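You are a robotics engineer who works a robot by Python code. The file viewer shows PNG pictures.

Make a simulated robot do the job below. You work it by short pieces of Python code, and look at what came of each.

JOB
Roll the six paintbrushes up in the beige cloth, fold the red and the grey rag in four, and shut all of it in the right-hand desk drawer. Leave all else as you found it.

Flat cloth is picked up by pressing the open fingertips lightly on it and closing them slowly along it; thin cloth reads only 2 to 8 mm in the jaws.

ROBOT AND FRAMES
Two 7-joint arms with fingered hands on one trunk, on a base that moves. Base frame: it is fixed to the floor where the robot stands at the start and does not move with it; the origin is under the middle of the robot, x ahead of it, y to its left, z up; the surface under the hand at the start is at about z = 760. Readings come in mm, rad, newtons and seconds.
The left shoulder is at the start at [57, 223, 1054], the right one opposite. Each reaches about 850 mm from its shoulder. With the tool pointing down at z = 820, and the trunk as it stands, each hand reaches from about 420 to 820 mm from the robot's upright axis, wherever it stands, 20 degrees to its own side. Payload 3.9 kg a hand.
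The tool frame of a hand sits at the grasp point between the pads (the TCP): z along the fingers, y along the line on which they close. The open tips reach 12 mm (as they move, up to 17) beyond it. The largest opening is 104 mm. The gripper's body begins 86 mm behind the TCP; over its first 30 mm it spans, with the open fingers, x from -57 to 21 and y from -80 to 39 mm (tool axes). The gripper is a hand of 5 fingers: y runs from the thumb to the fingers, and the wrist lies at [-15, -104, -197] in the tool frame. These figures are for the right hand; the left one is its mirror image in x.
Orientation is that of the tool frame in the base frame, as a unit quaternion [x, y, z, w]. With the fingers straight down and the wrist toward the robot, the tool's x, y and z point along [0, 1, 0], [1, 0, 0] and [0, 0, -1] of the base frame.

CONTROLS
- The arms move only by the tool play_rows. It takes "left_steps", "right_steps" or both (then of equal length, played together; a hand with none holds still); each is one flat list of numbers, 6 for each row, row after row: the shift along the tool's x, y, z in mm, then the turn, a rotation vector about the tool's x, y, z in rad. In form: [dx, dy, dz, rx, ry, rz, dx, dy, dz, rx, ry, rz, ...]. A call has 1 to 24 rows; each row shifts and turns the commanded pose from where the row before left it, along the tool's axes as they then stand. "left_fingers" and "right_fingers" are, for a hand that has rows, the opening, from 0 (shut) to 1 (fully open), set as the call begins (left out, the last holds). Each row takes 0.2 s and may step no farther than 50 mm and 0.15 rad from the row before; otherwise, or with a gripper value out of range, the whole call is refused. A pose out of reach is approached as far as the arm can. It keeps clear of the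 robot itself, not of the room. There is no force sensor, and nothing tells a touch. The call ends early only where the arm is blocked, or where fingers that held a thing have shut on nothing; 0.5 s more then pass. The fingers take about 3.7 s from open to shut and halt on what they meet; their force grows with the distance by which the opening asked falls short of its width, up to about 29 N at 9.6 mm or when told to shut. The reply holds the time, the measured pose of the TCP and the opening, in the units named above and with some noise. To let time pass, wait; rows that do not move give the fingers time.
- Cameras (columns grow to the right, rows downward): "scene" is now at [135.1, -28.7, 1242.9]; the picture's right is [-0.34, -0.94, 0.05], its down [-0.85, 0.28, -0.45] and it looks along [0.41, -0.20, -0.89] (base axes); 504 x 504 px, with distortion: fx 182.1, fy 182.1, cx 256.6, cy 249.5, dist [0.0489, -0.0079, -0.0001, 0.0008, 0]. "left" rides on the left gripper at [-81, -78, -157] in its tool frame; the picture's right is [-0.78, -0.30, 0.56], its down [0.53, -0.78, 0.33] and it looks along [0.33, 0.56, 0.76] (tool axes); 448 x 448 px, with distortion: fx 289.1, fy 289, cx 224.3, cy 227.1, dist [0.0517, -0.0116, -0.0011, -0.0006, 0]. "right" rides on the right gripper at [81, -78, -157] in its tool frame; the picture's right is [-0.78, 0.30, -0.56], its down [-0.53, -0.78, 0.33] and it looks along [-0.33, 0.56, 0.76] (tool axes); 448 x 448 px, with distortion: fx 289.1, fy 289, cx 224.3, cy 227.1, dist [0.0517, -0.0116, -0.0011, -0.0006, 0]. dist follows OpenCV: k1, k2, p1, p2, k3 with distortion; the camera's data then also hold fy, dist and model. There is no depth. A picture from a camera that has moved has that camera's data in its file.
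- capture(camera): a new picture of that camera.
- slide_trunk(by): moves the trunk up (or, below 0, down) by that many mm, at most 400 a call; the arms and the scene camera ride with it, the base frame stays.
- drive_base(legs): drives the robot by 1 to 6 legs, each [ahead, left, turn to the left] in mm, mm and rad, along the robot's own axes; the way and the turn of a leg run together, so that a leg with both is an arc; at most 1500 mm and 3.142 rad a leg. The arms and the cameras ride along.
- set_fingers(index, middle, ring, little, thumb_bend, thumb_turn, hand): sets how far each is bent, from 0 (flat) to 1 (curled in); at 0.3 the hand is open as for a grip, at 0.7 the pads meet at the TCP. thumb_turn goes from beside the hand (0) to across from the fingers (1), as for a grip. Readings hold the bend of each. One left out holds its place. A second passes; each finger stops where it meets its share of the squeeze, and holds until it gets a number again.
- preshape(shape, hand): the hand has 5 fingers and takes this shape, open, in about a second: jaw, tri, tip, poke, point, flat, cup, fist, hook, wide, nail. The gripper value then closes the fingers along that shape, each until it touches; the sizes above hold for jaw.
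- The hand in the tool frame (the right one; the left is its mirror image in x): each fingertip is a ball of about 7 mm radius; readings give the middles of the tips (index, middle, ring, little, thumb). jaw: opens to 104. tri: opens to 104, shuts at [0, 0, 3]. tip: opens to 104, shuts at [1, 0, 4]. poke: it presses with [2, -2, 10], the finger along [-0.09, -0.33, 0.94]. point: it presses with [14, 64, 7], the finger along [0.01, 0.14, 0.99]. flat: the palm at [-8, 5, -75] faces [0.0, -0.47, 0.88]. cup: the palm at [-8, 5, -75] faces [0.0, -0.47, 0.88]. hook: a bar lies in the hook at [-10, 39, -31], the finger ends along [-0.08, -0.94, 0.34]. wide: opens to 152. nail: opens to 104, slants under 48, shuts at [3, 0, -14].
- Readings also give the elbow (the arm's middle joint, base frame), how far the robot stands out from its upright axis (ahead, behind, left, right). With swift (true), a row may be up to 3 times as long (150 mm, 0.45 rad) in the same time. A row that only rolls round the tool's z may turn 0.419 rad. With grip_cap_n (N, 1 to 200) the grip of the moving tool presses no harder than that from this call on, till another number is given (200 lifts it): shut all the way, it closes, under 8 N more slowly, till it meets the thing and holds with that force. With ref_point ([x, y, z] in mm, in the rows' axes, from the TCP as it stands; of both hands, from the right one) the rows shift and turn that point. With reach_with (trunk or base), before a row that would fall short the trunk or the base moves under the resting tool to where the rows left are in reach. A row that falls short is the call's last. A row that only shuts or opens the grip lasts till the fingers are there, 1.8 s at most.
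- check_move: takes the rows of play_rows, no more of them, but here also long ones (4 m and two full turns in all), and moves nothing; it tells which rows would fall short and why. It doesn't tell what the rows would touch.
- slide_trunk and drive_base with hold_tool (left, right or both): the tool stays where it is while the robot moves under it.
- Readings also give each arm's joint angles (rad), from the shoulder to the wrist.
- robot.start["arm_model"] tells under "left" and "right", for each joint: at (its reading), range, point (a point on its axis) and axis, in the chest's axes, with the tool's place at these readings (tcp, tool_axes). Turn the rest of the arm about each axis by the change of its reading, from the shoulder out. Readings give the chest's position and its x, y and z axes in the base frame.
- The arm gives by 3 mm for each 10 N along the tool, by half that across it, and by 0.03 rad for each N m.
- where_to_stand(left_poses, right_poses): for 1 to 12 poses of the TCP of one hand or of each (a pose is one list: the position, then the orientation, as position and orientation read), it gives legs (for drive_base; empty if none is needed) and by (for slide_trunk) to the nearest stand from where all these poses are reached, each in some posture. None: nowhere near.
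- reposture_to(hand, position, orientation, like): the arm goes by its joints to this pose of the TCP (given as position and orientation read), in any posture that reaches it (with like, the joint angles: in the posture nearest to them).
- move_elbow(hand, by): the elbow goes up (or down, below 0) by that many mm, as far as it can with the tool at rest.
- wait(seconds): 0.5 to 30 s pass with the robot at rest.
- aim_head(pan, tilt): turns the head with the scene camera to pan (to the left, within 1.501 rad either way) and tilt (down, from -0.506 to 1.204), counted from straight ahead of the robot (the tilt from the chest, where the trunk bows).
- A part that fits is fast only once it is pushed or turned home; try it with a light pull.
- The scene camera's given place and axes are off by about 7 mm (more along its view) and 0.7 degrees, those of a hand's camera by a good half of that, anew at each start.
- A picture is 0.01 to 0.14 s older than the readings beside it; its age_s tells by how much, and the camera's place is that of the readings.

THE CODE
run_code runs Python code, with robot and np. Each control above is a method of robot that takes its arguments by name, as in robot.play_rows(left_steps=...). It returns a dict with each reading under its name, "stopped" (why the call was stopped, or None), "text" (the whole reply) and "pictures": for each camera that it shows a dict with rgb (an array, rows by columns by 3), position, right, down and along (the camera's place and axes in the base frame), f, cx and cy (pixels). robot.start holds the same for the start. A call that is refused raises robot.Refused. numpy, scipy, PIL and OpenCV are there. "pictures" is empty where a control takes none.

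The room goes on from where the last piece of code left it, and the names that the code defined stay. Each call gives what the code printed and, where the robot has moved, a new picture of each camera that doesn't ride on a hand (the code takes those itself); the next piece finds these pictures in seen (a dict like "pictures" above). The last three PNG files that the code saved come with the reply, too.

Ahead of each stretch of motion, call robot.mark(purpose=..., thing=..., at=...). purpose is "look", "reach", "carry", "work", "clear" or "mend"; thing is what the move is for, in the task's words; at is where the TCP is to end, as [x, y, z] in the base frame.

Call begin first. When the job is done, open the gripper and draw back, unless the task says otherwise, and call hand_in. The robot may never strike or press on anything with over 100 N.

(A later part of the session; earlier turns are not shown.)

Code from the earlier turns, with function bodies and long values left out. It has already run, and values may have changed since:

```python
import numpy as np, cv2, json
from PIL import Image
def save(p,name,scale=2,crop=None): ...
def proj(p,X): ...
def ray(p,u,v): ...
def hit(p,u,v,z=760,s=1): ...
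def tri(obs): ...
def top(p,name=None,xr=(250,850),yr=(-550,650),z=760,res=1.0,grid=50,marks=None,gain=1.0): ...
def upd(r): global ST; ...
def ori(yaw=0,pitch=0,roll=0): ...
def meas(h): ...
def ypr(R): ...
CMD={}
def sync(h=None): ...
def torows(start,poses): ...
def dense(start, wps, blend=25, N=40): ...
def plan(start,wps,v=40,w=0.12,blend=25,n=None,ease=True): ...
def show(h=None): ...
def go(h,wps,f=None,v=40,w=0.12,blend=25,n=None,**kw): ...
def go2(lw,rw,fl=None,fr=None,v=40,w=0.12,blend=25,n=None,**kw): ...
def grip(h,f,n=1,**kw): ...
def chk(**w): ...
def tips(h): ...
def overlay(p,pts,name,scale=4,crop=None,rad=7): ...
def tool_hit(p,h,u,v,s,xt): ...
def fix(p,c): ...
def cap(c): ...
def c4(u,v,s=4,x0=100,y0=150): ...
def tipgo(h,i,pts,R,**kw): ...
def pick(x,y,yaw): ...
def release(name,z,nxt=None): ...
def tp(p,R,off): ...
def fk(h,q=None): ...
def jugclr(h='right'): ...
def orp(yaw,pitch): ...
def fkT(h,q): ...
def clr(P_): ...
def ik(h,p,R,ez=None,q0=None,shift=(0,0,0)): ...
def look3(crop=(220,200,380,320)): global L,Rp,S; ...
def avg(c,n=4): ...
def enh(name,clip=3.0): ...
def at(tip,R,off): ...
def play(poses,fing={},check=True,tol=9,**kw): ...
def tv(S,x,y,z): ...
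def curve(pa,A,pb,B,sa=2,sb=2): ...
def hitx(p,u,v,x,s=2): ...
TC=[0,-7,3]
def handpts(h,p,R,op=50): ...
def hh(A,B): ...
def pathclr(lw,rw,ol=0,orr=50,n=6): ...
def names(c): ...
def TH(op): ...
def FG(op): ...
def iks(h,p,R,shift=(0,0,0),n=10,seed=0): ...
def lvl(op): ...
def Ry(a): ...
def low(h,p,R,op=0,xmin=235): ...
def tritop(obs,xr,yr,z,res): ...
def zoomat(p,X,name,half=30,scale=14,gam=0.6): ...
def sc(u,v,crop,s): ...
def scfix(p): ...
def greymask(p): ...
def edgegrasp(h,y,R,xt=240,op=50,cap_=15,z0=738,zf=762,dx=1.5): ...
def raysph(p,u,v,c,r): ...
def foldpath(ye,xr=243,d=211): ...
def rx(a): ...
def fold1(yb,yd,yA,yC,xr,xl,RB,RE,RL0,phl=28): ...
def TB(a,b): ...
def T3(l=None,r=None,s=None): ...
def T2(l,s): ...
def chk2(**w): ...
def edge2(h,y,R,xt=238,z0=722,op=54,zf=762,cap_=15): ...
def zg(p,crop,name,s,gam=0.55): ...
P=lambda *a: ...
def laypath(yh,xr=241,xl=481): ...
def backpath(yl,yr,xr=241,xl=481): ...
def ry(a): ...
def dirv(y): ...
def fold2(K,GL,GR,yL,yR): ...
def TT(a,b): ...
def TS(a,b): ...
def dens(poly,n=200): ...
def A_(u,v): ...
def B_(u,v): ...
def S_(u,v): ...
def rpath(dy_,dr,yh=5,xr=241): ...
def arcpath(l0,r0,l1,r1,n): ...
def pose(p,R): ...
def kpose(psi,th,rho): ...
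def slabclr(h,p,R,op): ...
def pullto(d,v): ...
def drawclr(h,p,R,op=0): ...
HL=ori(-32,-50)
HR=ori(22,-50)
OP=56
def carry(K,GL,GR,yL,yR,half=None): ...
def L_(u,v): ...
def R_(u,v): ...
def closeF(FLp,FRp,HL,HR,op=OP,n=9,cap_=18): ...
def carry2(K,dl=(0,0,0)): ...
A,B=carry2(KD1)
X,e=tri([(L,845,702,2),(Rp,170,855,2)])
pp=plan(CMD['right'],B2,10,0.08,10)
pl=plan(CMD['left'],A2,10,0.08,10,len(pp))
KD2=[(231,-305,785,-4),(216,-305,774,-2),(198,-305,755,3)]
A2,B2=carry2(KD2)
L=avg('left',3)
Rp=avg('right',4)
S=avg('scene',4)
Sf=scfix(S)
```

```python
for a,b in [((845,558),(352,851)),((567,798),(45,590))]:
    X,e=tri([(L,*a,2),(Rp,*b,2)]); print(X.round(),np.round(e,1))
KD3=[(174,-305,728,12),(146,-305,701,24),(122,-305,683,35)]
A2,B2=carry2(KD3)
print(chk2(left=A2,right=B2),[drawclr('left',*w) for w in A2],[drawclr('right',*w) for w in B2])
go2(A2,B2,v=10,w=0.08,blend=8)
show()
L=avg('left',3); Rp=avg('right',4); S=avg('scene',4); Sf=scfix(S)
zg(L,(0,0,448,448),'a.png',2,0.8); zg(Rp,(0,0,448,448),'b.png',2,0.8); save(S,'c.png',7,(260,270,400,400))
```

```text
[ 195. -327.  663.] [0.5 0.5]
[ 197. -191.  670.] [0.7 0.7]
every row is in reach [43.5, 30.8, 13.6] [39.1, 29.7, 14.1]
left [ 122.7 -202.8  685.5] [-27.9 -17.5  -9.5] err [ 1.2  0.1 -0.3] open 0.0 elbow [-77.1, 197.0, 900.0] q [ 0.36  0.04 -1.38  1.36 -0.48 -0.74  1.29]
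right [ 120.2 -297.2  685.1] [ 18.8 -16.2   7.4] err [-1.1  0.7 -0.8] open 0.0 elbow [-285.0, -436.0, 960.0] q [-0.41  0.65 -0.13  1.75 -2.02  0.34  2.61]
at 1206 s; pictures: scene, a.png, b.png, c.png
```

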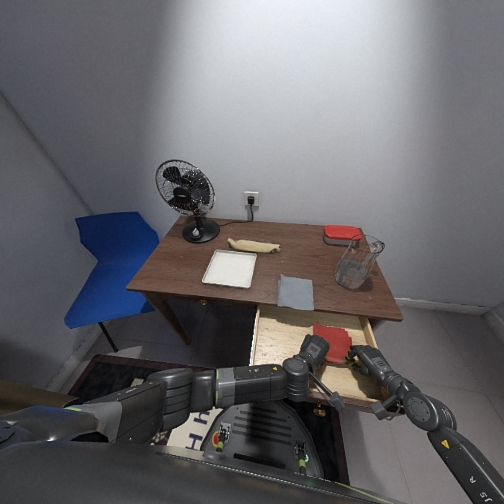

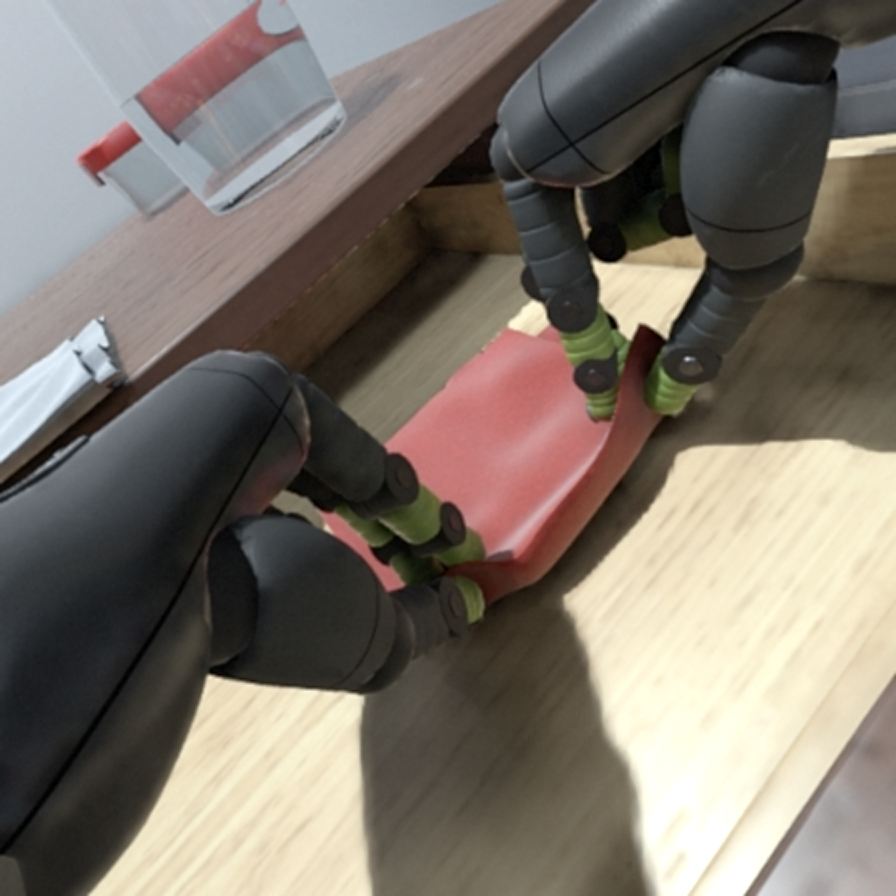

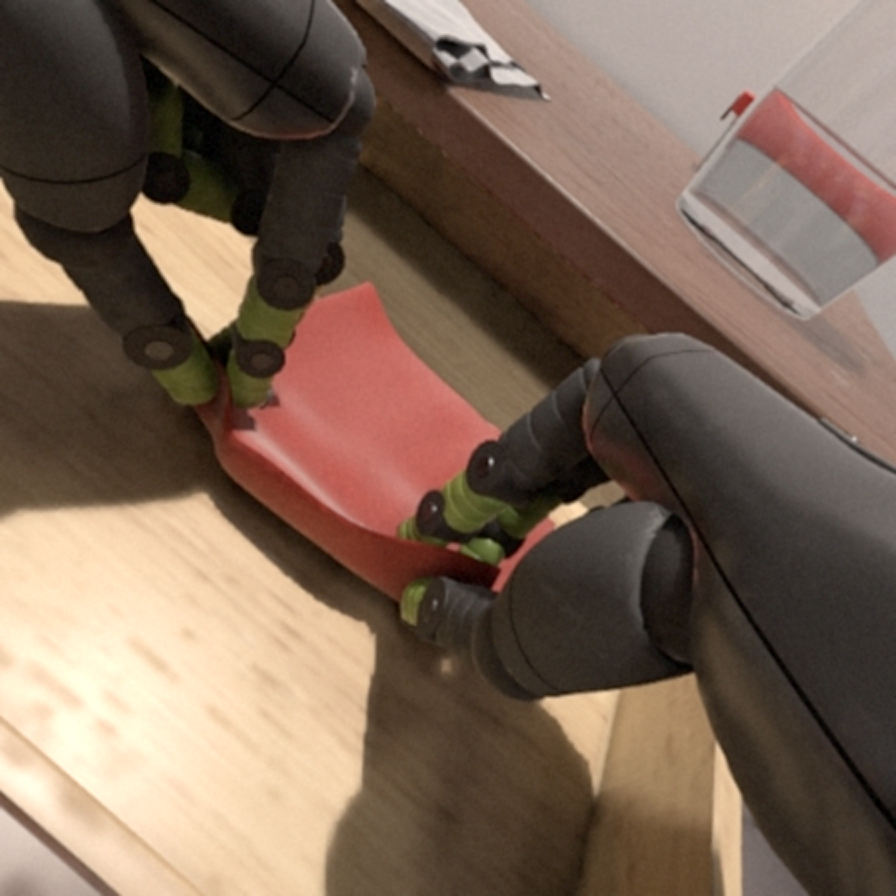

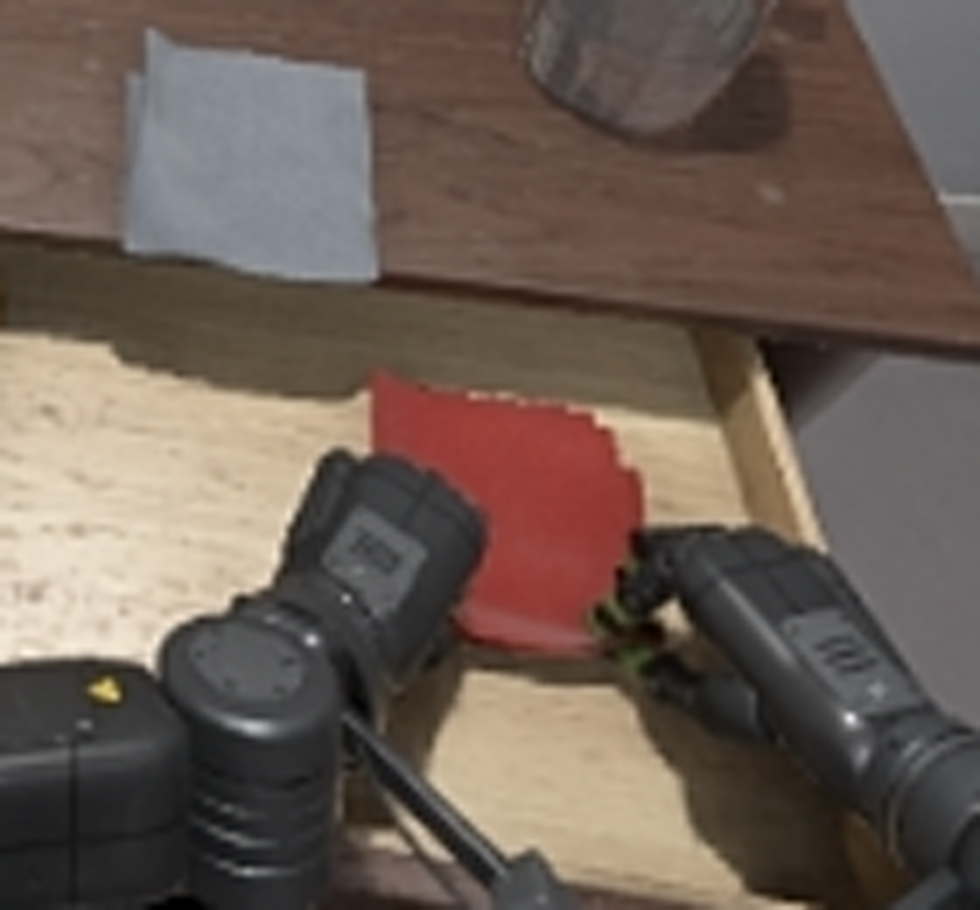

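```python
pl,Rl=CMD['left']; pr,Rr=CMD['right']
l1=[(pl+P(-5,0,0),Rl)]; r1=[(pr+P(-5,0,0),Rr)]
l2=[(pl+P(-20,2,8),Rl),(pl+P(-18,6,75),Rl)]; r2=[(pr+P(-20,-2,8),Rr),(pr+P(-18,-2,75),Rr)]
print([drawclr('left',*w,30) for w in l1+l2],[drawclr('right',*w,30) for w in r1+r2],chk2(left=l1+l2,right=r1+r2))
robot.mark(purpose='clear',thing='red rag',at=r2[-1][0].tolist())
go2(l1,r1,0.28,0.28,v=2,n=4)
go2(l2,r2,v=14,blend=10)
L=avg('left',3); Rp=avg('right',4); S=avg('scene',4); Sf=scfix(S)
zg(L,(0,0,448,448),'a.png',2,0.8); zg(Rp,(0,0,448,448),'b.png',2,0.8); save(S,'c.png',7,(260,270,400,400))
```

```text
[9.5, 17.5, 60.5] [9.9, 15.6, 59.6] every row is in reach
at 1210 s; pictures: scene, a.png, b.png, c.png
```

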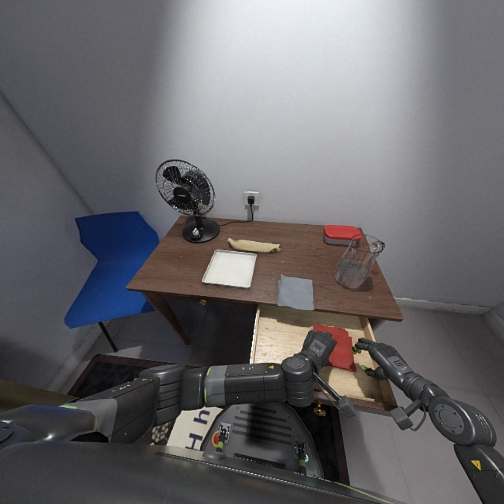

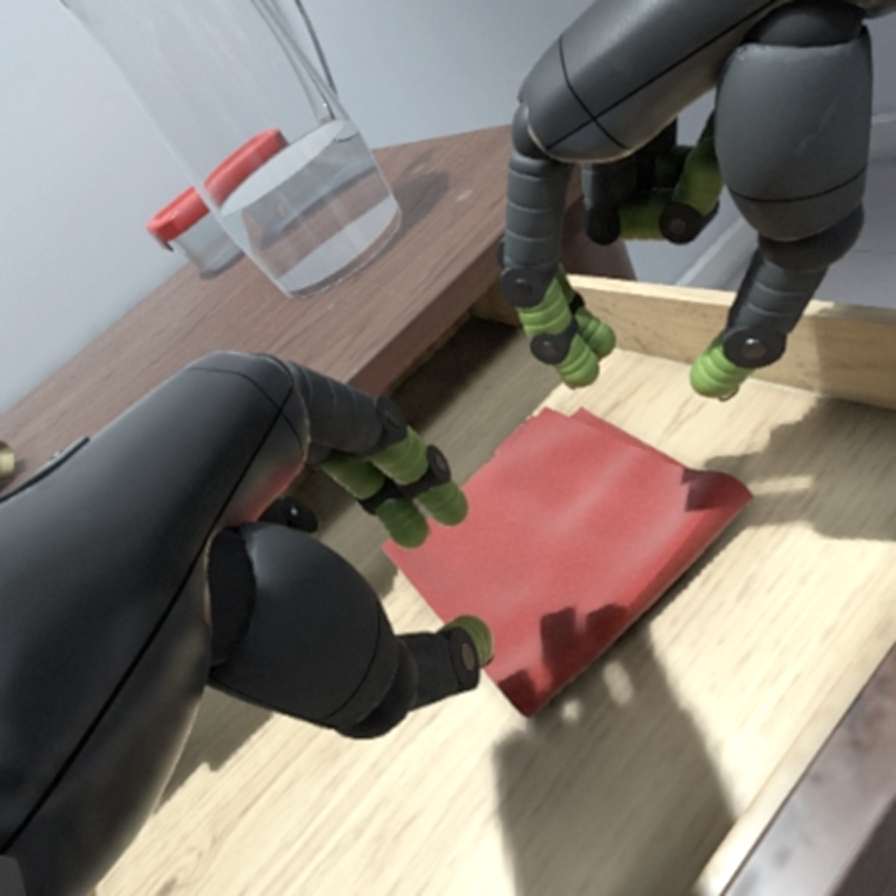

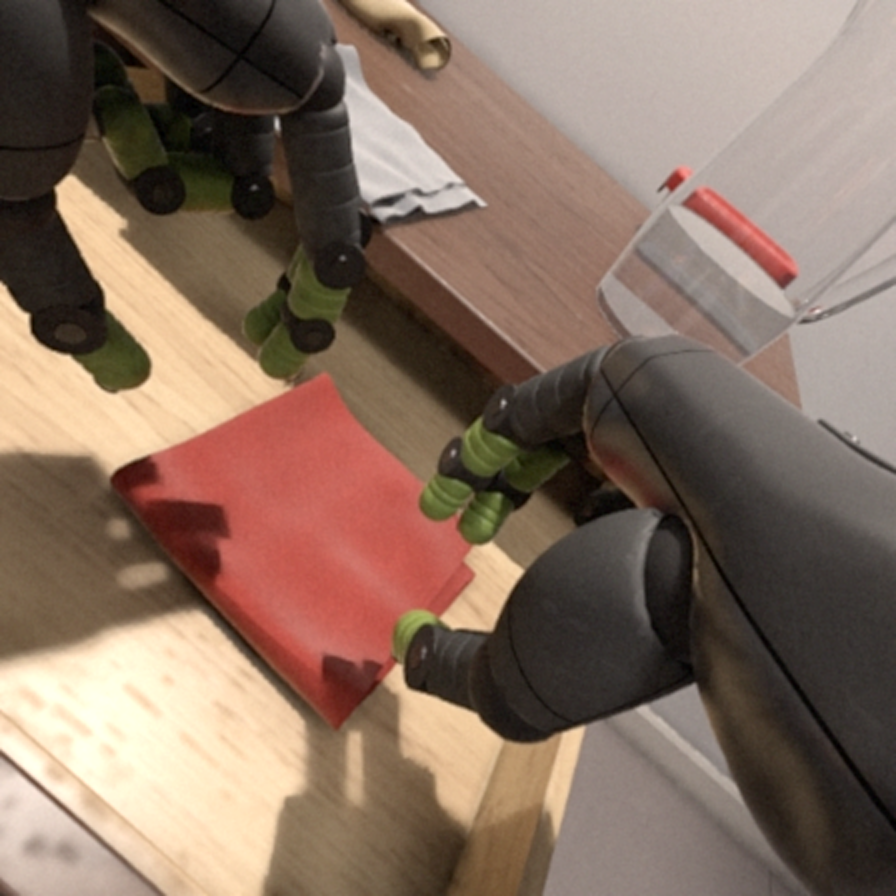

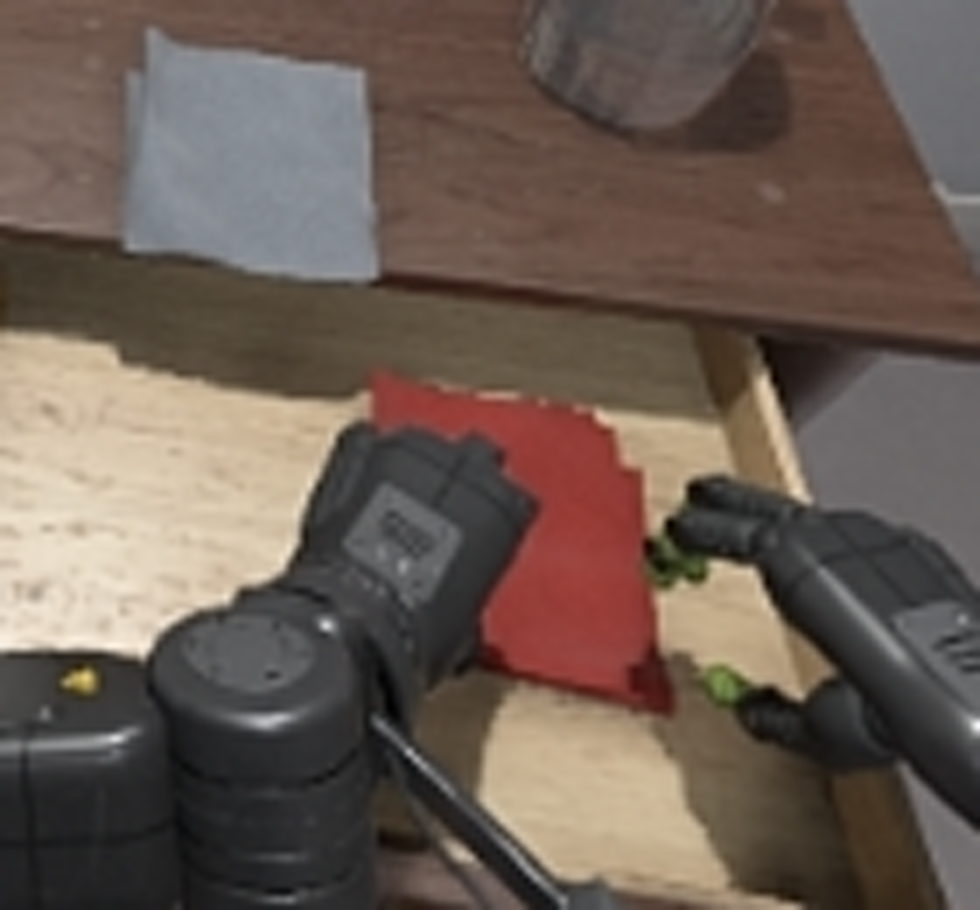

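```python
top(L,'a.png',(60,280),(-380,-150),664,0.25,grid=20); top(Rp,'b.png',(60,280),(-380,-150),664,0.25,grid=20)
zg(Rp,(160,10,260,125),'c.png',8,0.8)
for a,b in [((750,495),(338,728)),((528,716),(112,478)),((385,548),(328,373)),((580,408),(475,573))]:
    X,e=tri([(L,*a,2),(Rp,*b,2)]); print(X.round(),np.round(e,1))
```

```text
[  89. -313.  670.] [0.4 0.4]
[  94. -181.  684.] [0.3 0.3]
[ 226. -188.  686.] [1.8 1.8]
[ 206. -327.  668.] [0.6 0.6]
at 1210 s; pictures: a.png, b.png, c.png
```

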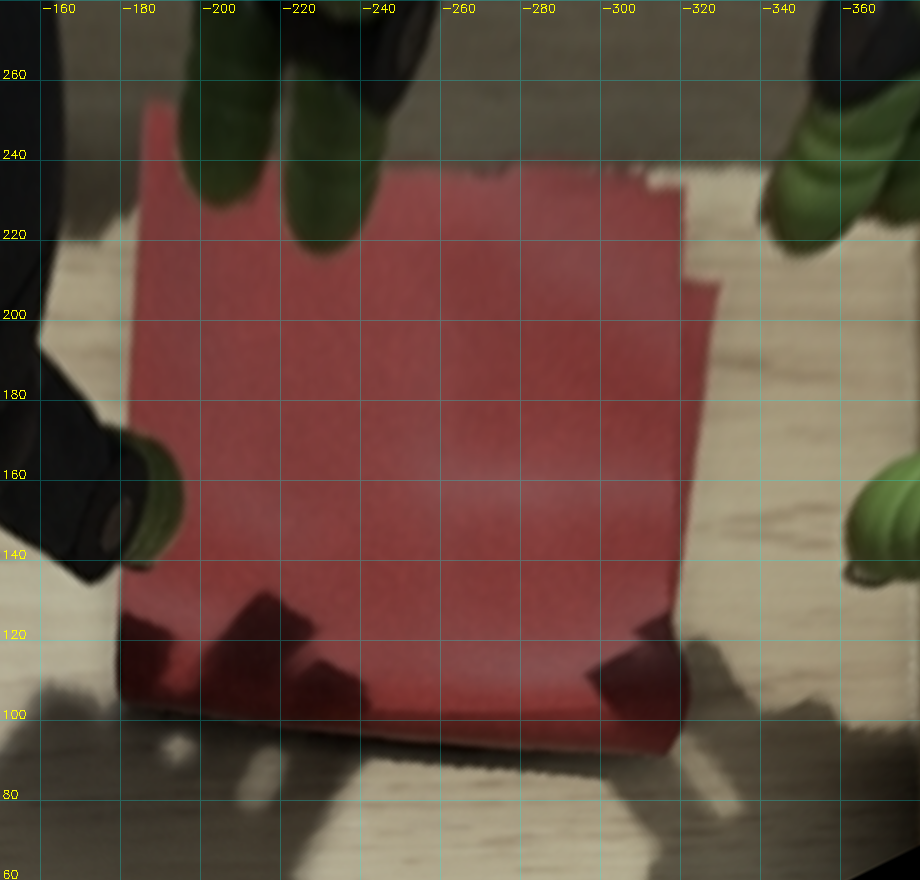

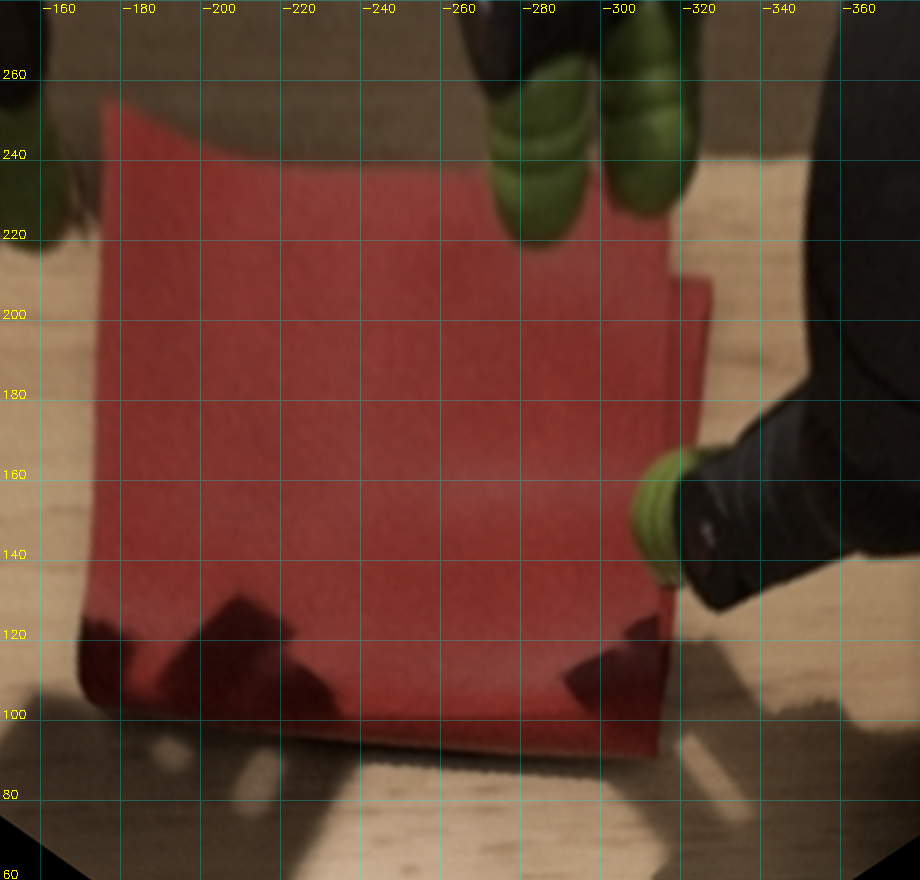

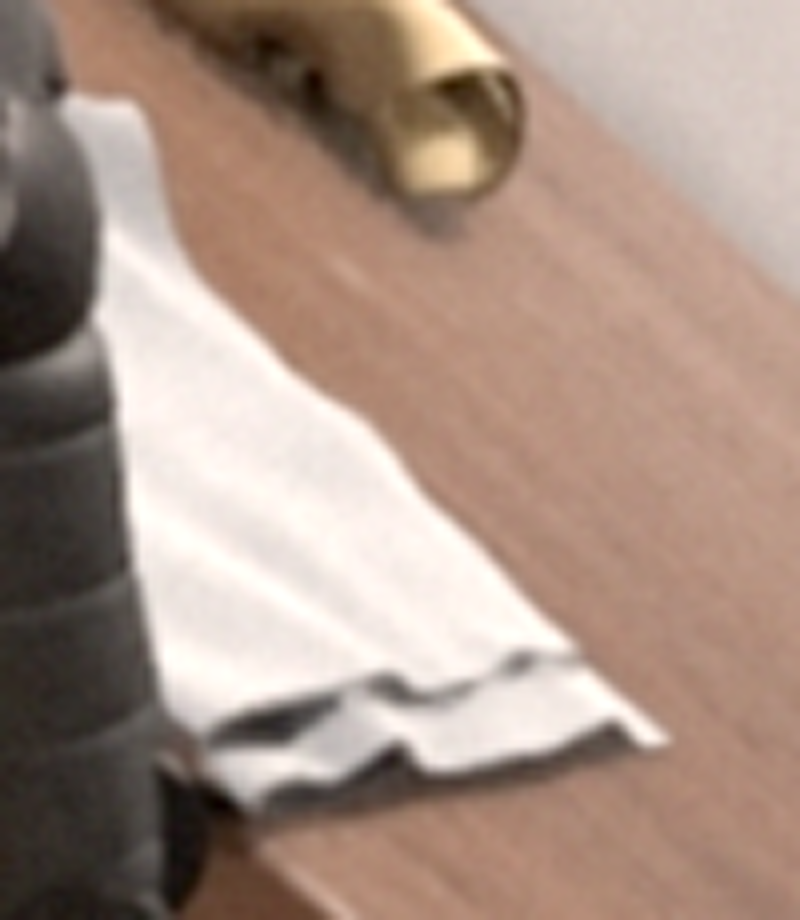

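```python
yl_,yr_=-55,-142
lw=[(P(150,-110,790),ori(-30,-36,-4)),at([224,yl_+5,800],HL,FG(OP)),at([275,yl_,796],HL,FG(OP)),at([278,yl_,773],HL,FG(OP))]
rw=[(P(148,-212,790),ori(21,-36,3)),at([220,yr_-8,800],HR,FG(OP)),at([272,yr_,796],HR,FG(OP)),at([276,yr_,771.5],HR,FG(OP))]
lw2=[at([254,yl_,772],HL,FG(OP))]; rw2=[at([254,yr_,770.5],HR,FG(OP))]
print(chk2(left=lw+lw2,right=rw+rw2),min(pathclr(lw+lw2,rw+rw2,OP,OP)),[drawclr('left',*w,OP) for w in lw+lw2],[drawclr('right',*w,OP) for w in rw+rw2])
robot.mark(purpose='reach',thing='grey rag',at=rw[-1][0].tolist())
go2(lw[:2],rw[:2],0.55,0.55,v=24,w=0.12)
show()
L=avg('left',3); Rp=avg('right',4); S=avg('scene',5); Sf=scfix(S)
zg(L,(120,120,448,400),'a.png',3,0.7); zg(Rp,(0,120,330,400),'b.png',3,0.7); top(Sf,'c.png',(180,440),(-230,30),764,0.28)
```

```text
every row is in reach 47 [68.2, 34.9, 6.5, 6.3, 5.3] [71.7, 37.9, 13.1, 4.8, 3.8]
left [203.2 -36.1 776.3] [-32.4 -49.7   0.4] err [0.6 0.6 0.9] open 55.8 elbow [-116.0, 341.0, 918.0] q [ 0.25  0.48 -1.18  1.64 -1.5  -0.55  2.  ]
right [ 195.8 -159.5  776.2] [ 21.4 -49.9   0.6] err [-0.9 -0.1  0.8] open 55.8 elbow [-236.0, -409.0, 929.0] q [-0.2   0.57 -0.56  1.76 -2.05 -0.34  2.46]
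at 1213 s; pictures: scene, a.png, b.png, c.png
```

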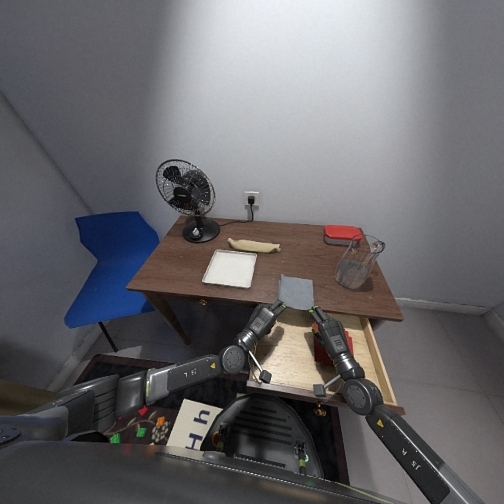

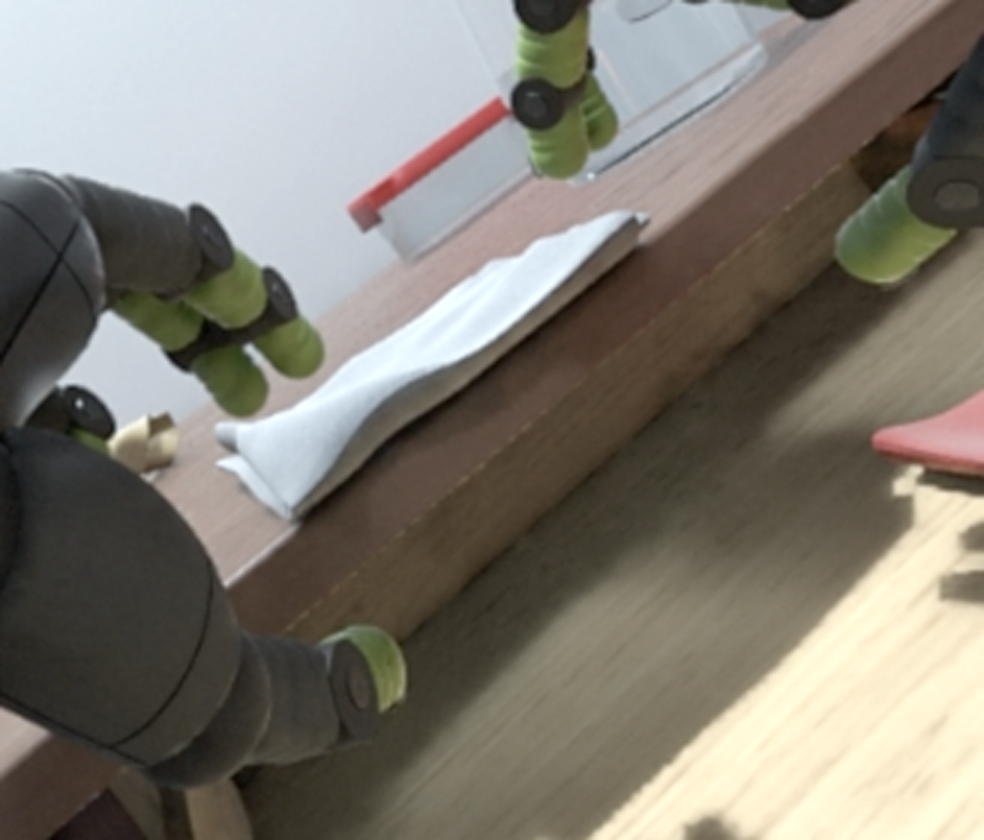

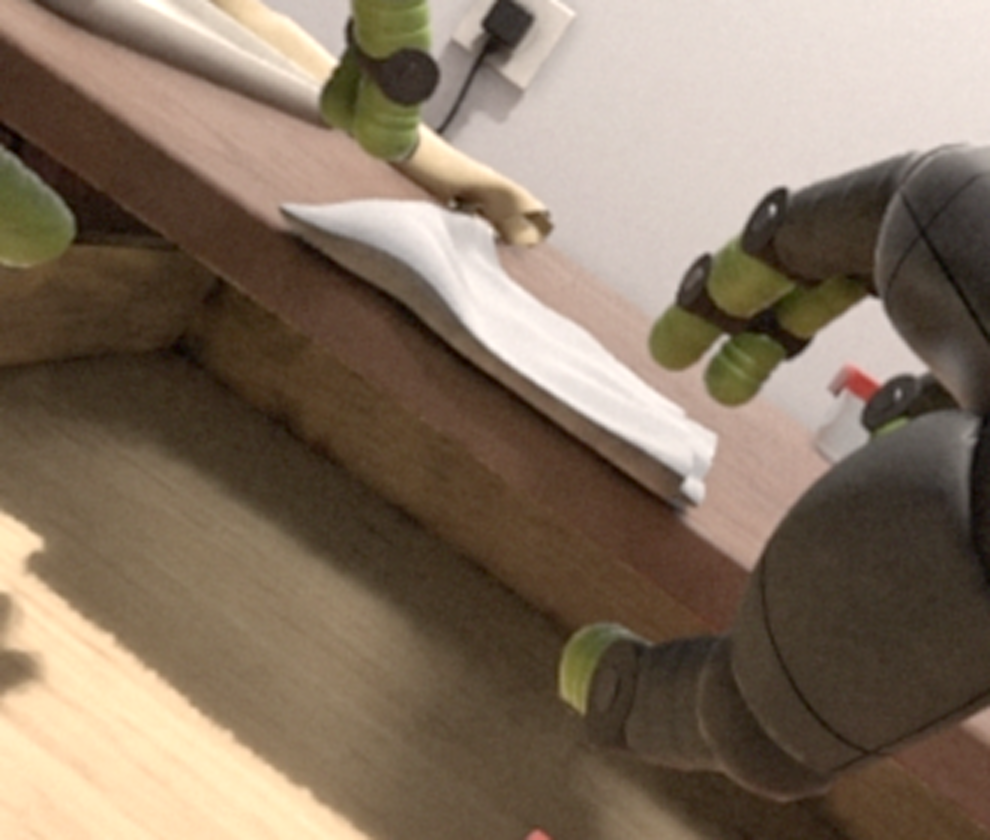

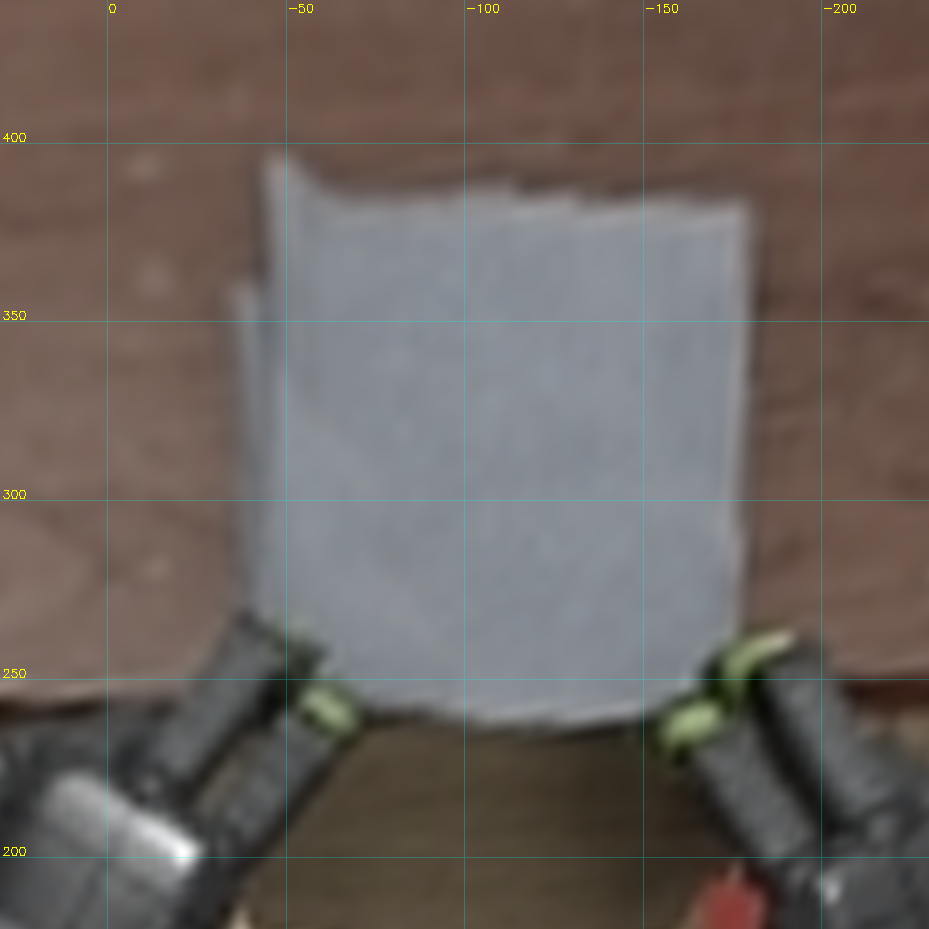

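```python
print(lw); print(rw); print(lw2); print(rw2)
show()
```

```text
[(array([ 150., -110.,  790.]), Rotation.from_matrix(array([[ 0.53429065,  0.70062927,  0.47291874],
                            [ 0.8434149 , -0.4045085 , -0.3535876 ],
                            [-0.05643417,  0.58778525, -0.80704627]]))), (array([202.64723284, -36.65731022, 775.43820112]), Rotation.from_matrix(array([[ 5.29919264e-01,  5.45114809e-01,  6.49642532e-01],
                            [ 8.48048096e-01, -3.40625537e-01, -4.05941708e-01],
                            [ 5.55111512e-17,  7.66044443e-01, -6.42787610e-01]]))), (array([253.64723284, -41.65731022, 771.43820112]), Rotation.from_matrix(array([[ 5.29919264e-01,  5.45114809e-01,  6.49642532e-01],
                            [ 8.48048096e-01, -3.40625537e-01, -4.05941708e-01],
                            [ 5.55111512e-17,  7.66044443e-01, -6.42787610e-01]]))), (array([256.64723284, -41.65731022, 748.43820112]), Rotation.from_matrix(array([[ 5.29919264e-01,  5.45114809e-01,  6.49642532e-01],
                            [ 8.48048096e-01, -3.40625537e-01, -4.05941708e-01],
                            [ 5.55111512e-17,  7.66044443e-01, -6.42787610e-01]])))]
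[(array([ 148., -212.,  790.]), Rotation.from_matrix(array([[-0.3865959 ,  0.75528243,  0.52923724],
                            [ 0.92127676,  0.28992576,  0.25921454],
                            [ 0.04234068,  0.58778525, -0.80790826]]))), (array([ 196.65469559, -159.43211523,  775.43820112]), Rotation.from_matrix(array([[-0.37460659,  0.59598229,  0.71026404],
                            [ 0.92718385,  0.24079248,  0.2869653 ],
                            [ 0.        ,  0.76604444, -0.64278761]]))), (array([ 248.65469559, -151.43211523,  771.43820112]), Rotation.from_matrix(array([[-0.37460659,  0.59598229,  0.71026404],
                            [ 0.92718385,  0.24079248,  0.2869653 ],
                            [ 0.        ,  0.76604444, -0.64278761]]))), (array([ 252.65469559, -151.43211523,  746.93820112]), Rotation.from_matrix(array([[-0.37460659,  0.59598229,  0.71026404],
                            [ 0.92718385,  0.24079248,  0.2869653 ],
                            [ 0.        ,  0.76604444, -0.64278761]])))]
[(array([232.64723284, -41.65731022, 747.43820112]), Rotation.from_matrix(array([[ 5.29919264e-01,  5.45114809e-01,  6.49642532e-01],
                            [ 8.48048096e-01, -3.40625537e-01, -4.05941708e-01],
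                            [ 5.55111512e-17,  7.66044443e-01, -6.42787610e-01]])))]
[(array([ 230.65469559, -151.43211523,  745.93820112]), Rotation.from_matrix(array([[-0.37460659,  0.59598229,  0.71026404],
                            [ 0.92718385,  0.24079248,  0.2869653 ],
                            [ 0.        ,  0.76604444, -0.64278761]])))]
left [203.2 -36.1 776.3] [-32.4 -49.7   0.4] err [0.6 0.6 0.9] open 55.8 elbow [-116.0, 341.0, 918.0] q [ 0.25  0.48 -1.18  1.64 -1.5  -0.55  2.  ]
right [ 195.8 -159.5  776.2] [ 21.4 -49.9   0.6] err [-0.9 -0.1  0.8] open 55.8 elbow [-236.0, -409.0, 929.0] q [-0.2   0.57 -0.56  1.76 -2.05 -0.34  2.46]
at 1213 s; pictures: none, as the robot has not moved
```

```python
look3((180,150,400,360))
print(FG(4),FG(56),TH(4),TH(56),TC)
```

```text
[0.  9.  3.5] [ 0.  35.   3.5] [ 0. -9.  3.] [  0. -35.   3.] [0, -7, 3]
at 1213 s; pictures: a.png, b.png, c.png
```

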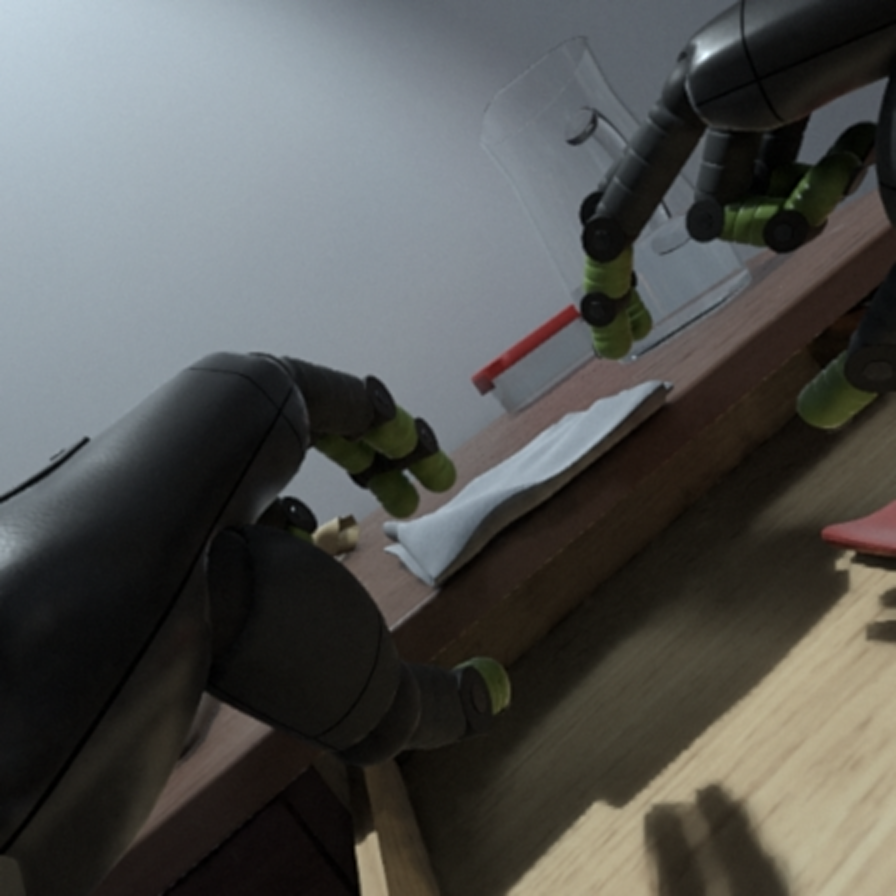

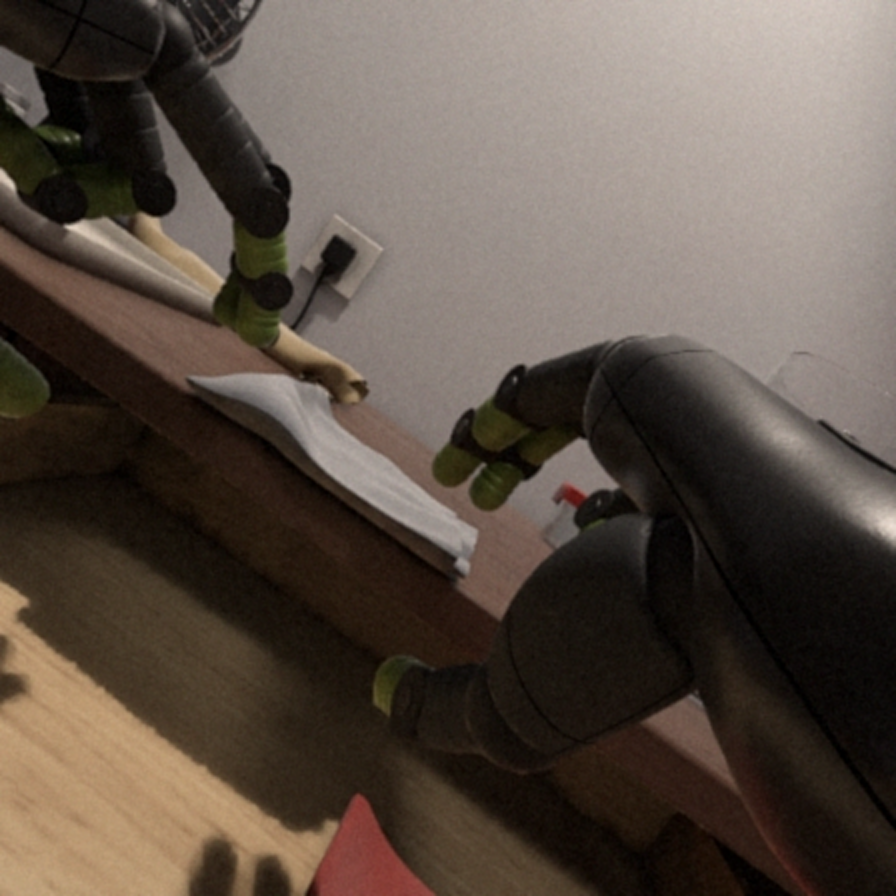

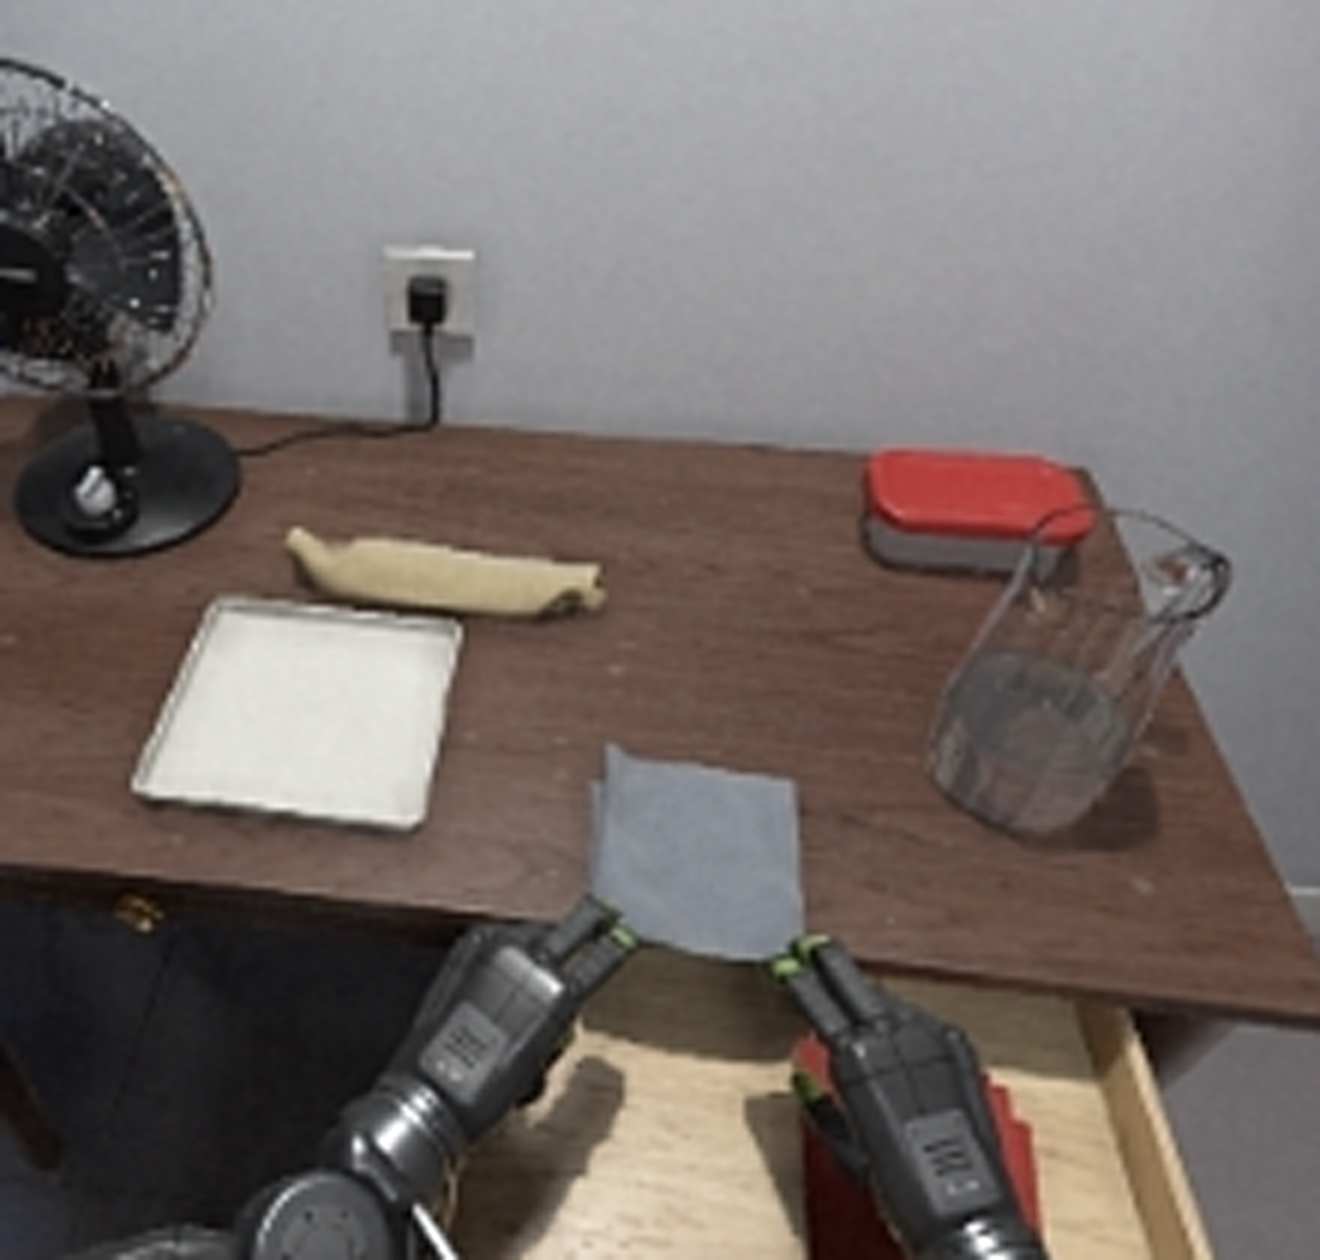

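```python
print(chk2(left=lw[2:]+lw2,right=rw[2:]+rw2))
robot.mark(purpose='reach',thing='folded grey rag',at=[float(v) for v in rw[3][0]])
go2(lw[2:],rw[2:],v=[16,8],blend=6)
show()
for h in ('left','right'): print(tips(h)[[0,1,4]].tolist())
look3((230,220,340,340))
```

```text
every row is in reach
left [258.1 -40.7 749.3] [-32.5 -49.7   0.4] err [1.5 1.  0.9] open 55.8 elbow [-76.0, 313.0, 920.0] q [ 0.38  0.39 -1.22  1.38 -1.64 -0.53  2.25]
right [ 252.9 -152.   746.9] [ 21.4 -50.    0.7] err [ 0.2 -0.6 -0. ] open 55.8 elbow [-176.0, -394.0, 917.0] q [ 0.02  0.52 -0.69  1.51 -2.11 -0.39  2.6 ]
[[275.0, -62.3, 773.2], [284.0, -47.9, 772.7], [240.0, -29.0, 718.3]]
[[273.0, -133.4, 771.4], [281.3, -150.5, 771.9], [233.1, -159.0, 715.7]]
at 1215 s; pictures: scene, a.png, b.png, c.png
```

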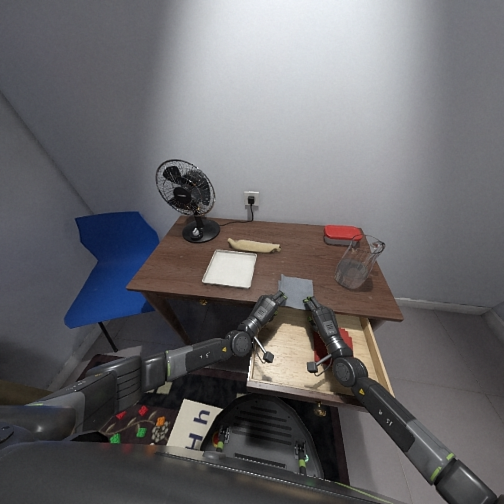

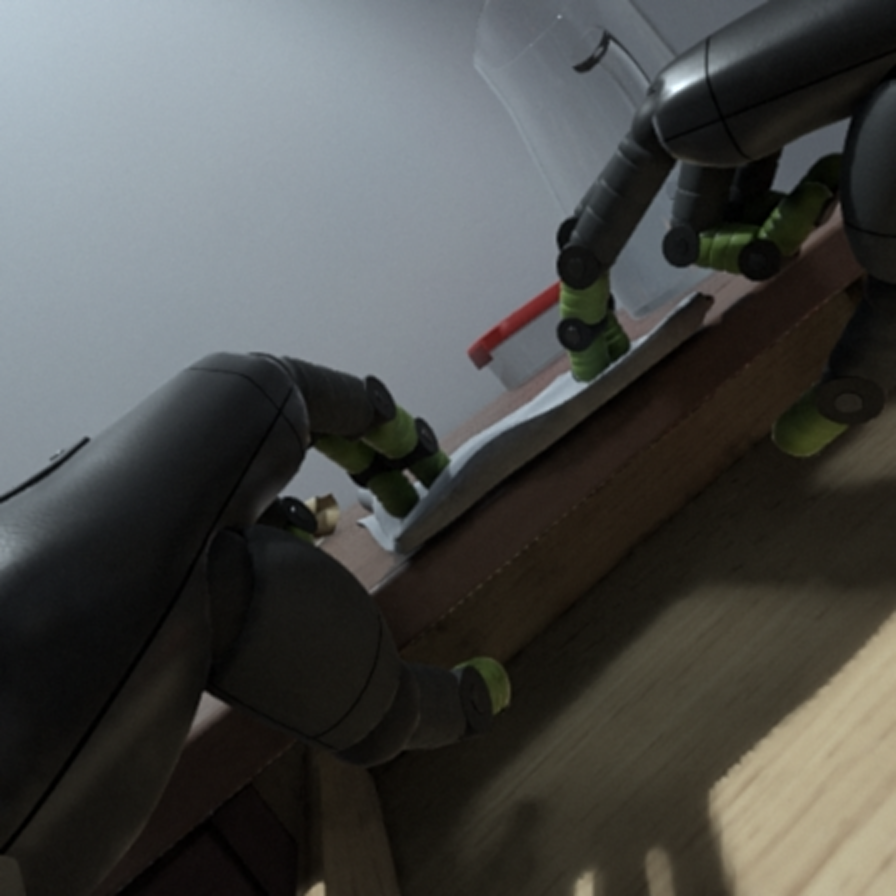

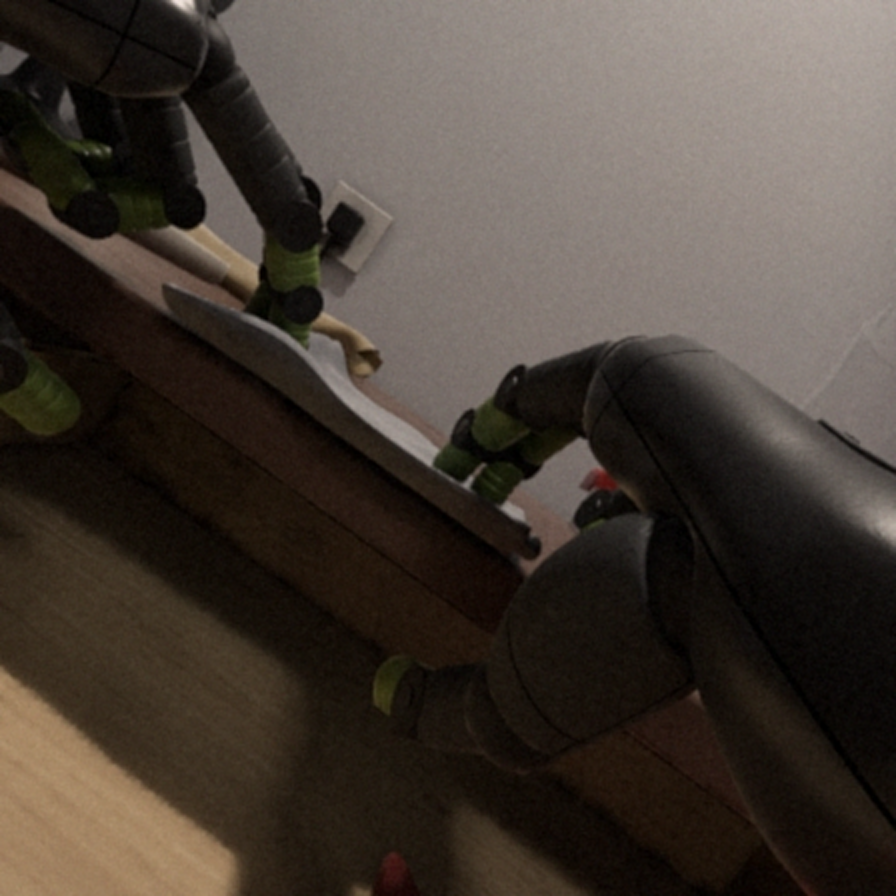

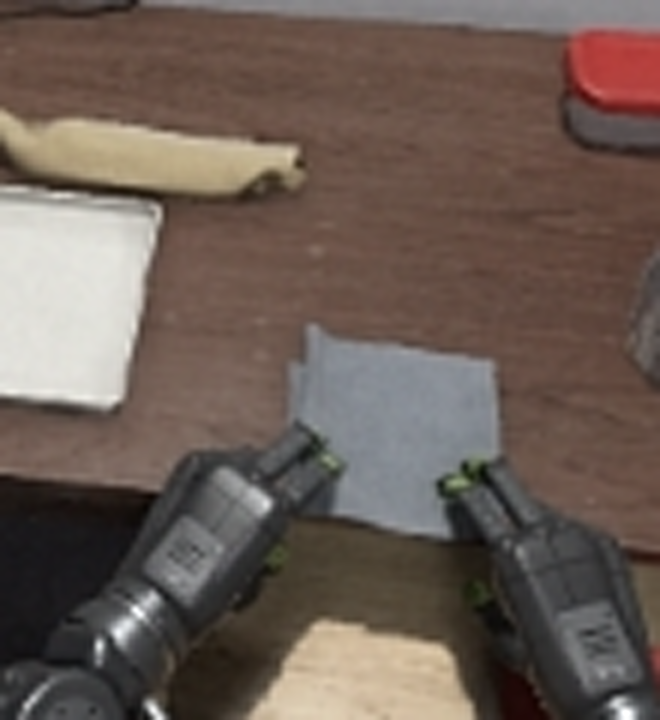

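```python
S0=avg('scene',6); 
robot.mark(purpose='work',thing='folded grey rag',at=[float(v) for v in rw2[0][0]])
go2(lw2,rw2,v=6,blend=4)
show()
for h in ('left','right'): print(tips(h)[[0,1,4]].tolist())
look3((230,220,340,340))
S1=avg('scene',6)
a=top(S0,None,(180,430),(-230,30),765,0.4,0); b=top(S1,None,(180,430),(-230,30),765,0.4,0)
top(S0,'t0.png',(180,430),(-230,30),765,0.4,20); top(S1,'t1.png',(180,430),(-230,30),765,0.4,20)
Image.fromarray(np.hstack([np.array(Image.open('t0.png')),np.array(Image.open('t1.png'))])).save('c.png')
import os; os.remove('t0.png'); os.remove('t1.png'); save(L,'a.png',2); save(Rp,'b.png',2)
```

```text
left [233.7 -41.1 747.8] [-32.4 -49.7   0.4] err [1.1 0.6 0.4] open 55.8 elbow [-92.0, 320.0, 917.0] q [ 0.33  0.41 -1.22  1.44 -1.63 -0.55  2.2 ]
right [ 230.7 -152.3  746. ] [ 21.5 -50.    0.4] err [ 0.  -0.9  0.1] open 57.0 elbow [-193.0, -399.0, 920.0] q [-0.04  0.54 -0.68  1.56 -2.1  -0.41  2.57]
[[250.6, -62.7, 771.8], [259.6, -48.3, 771.3], [215.6, -29.4, 716.8]]
[[252.1, -134.8, 771.0], [259.1, -150.8, 771.0], [210.9, -159.4, 714.8]]
at 1216 s; pictures: scene, c.png, a.png, b.png
```

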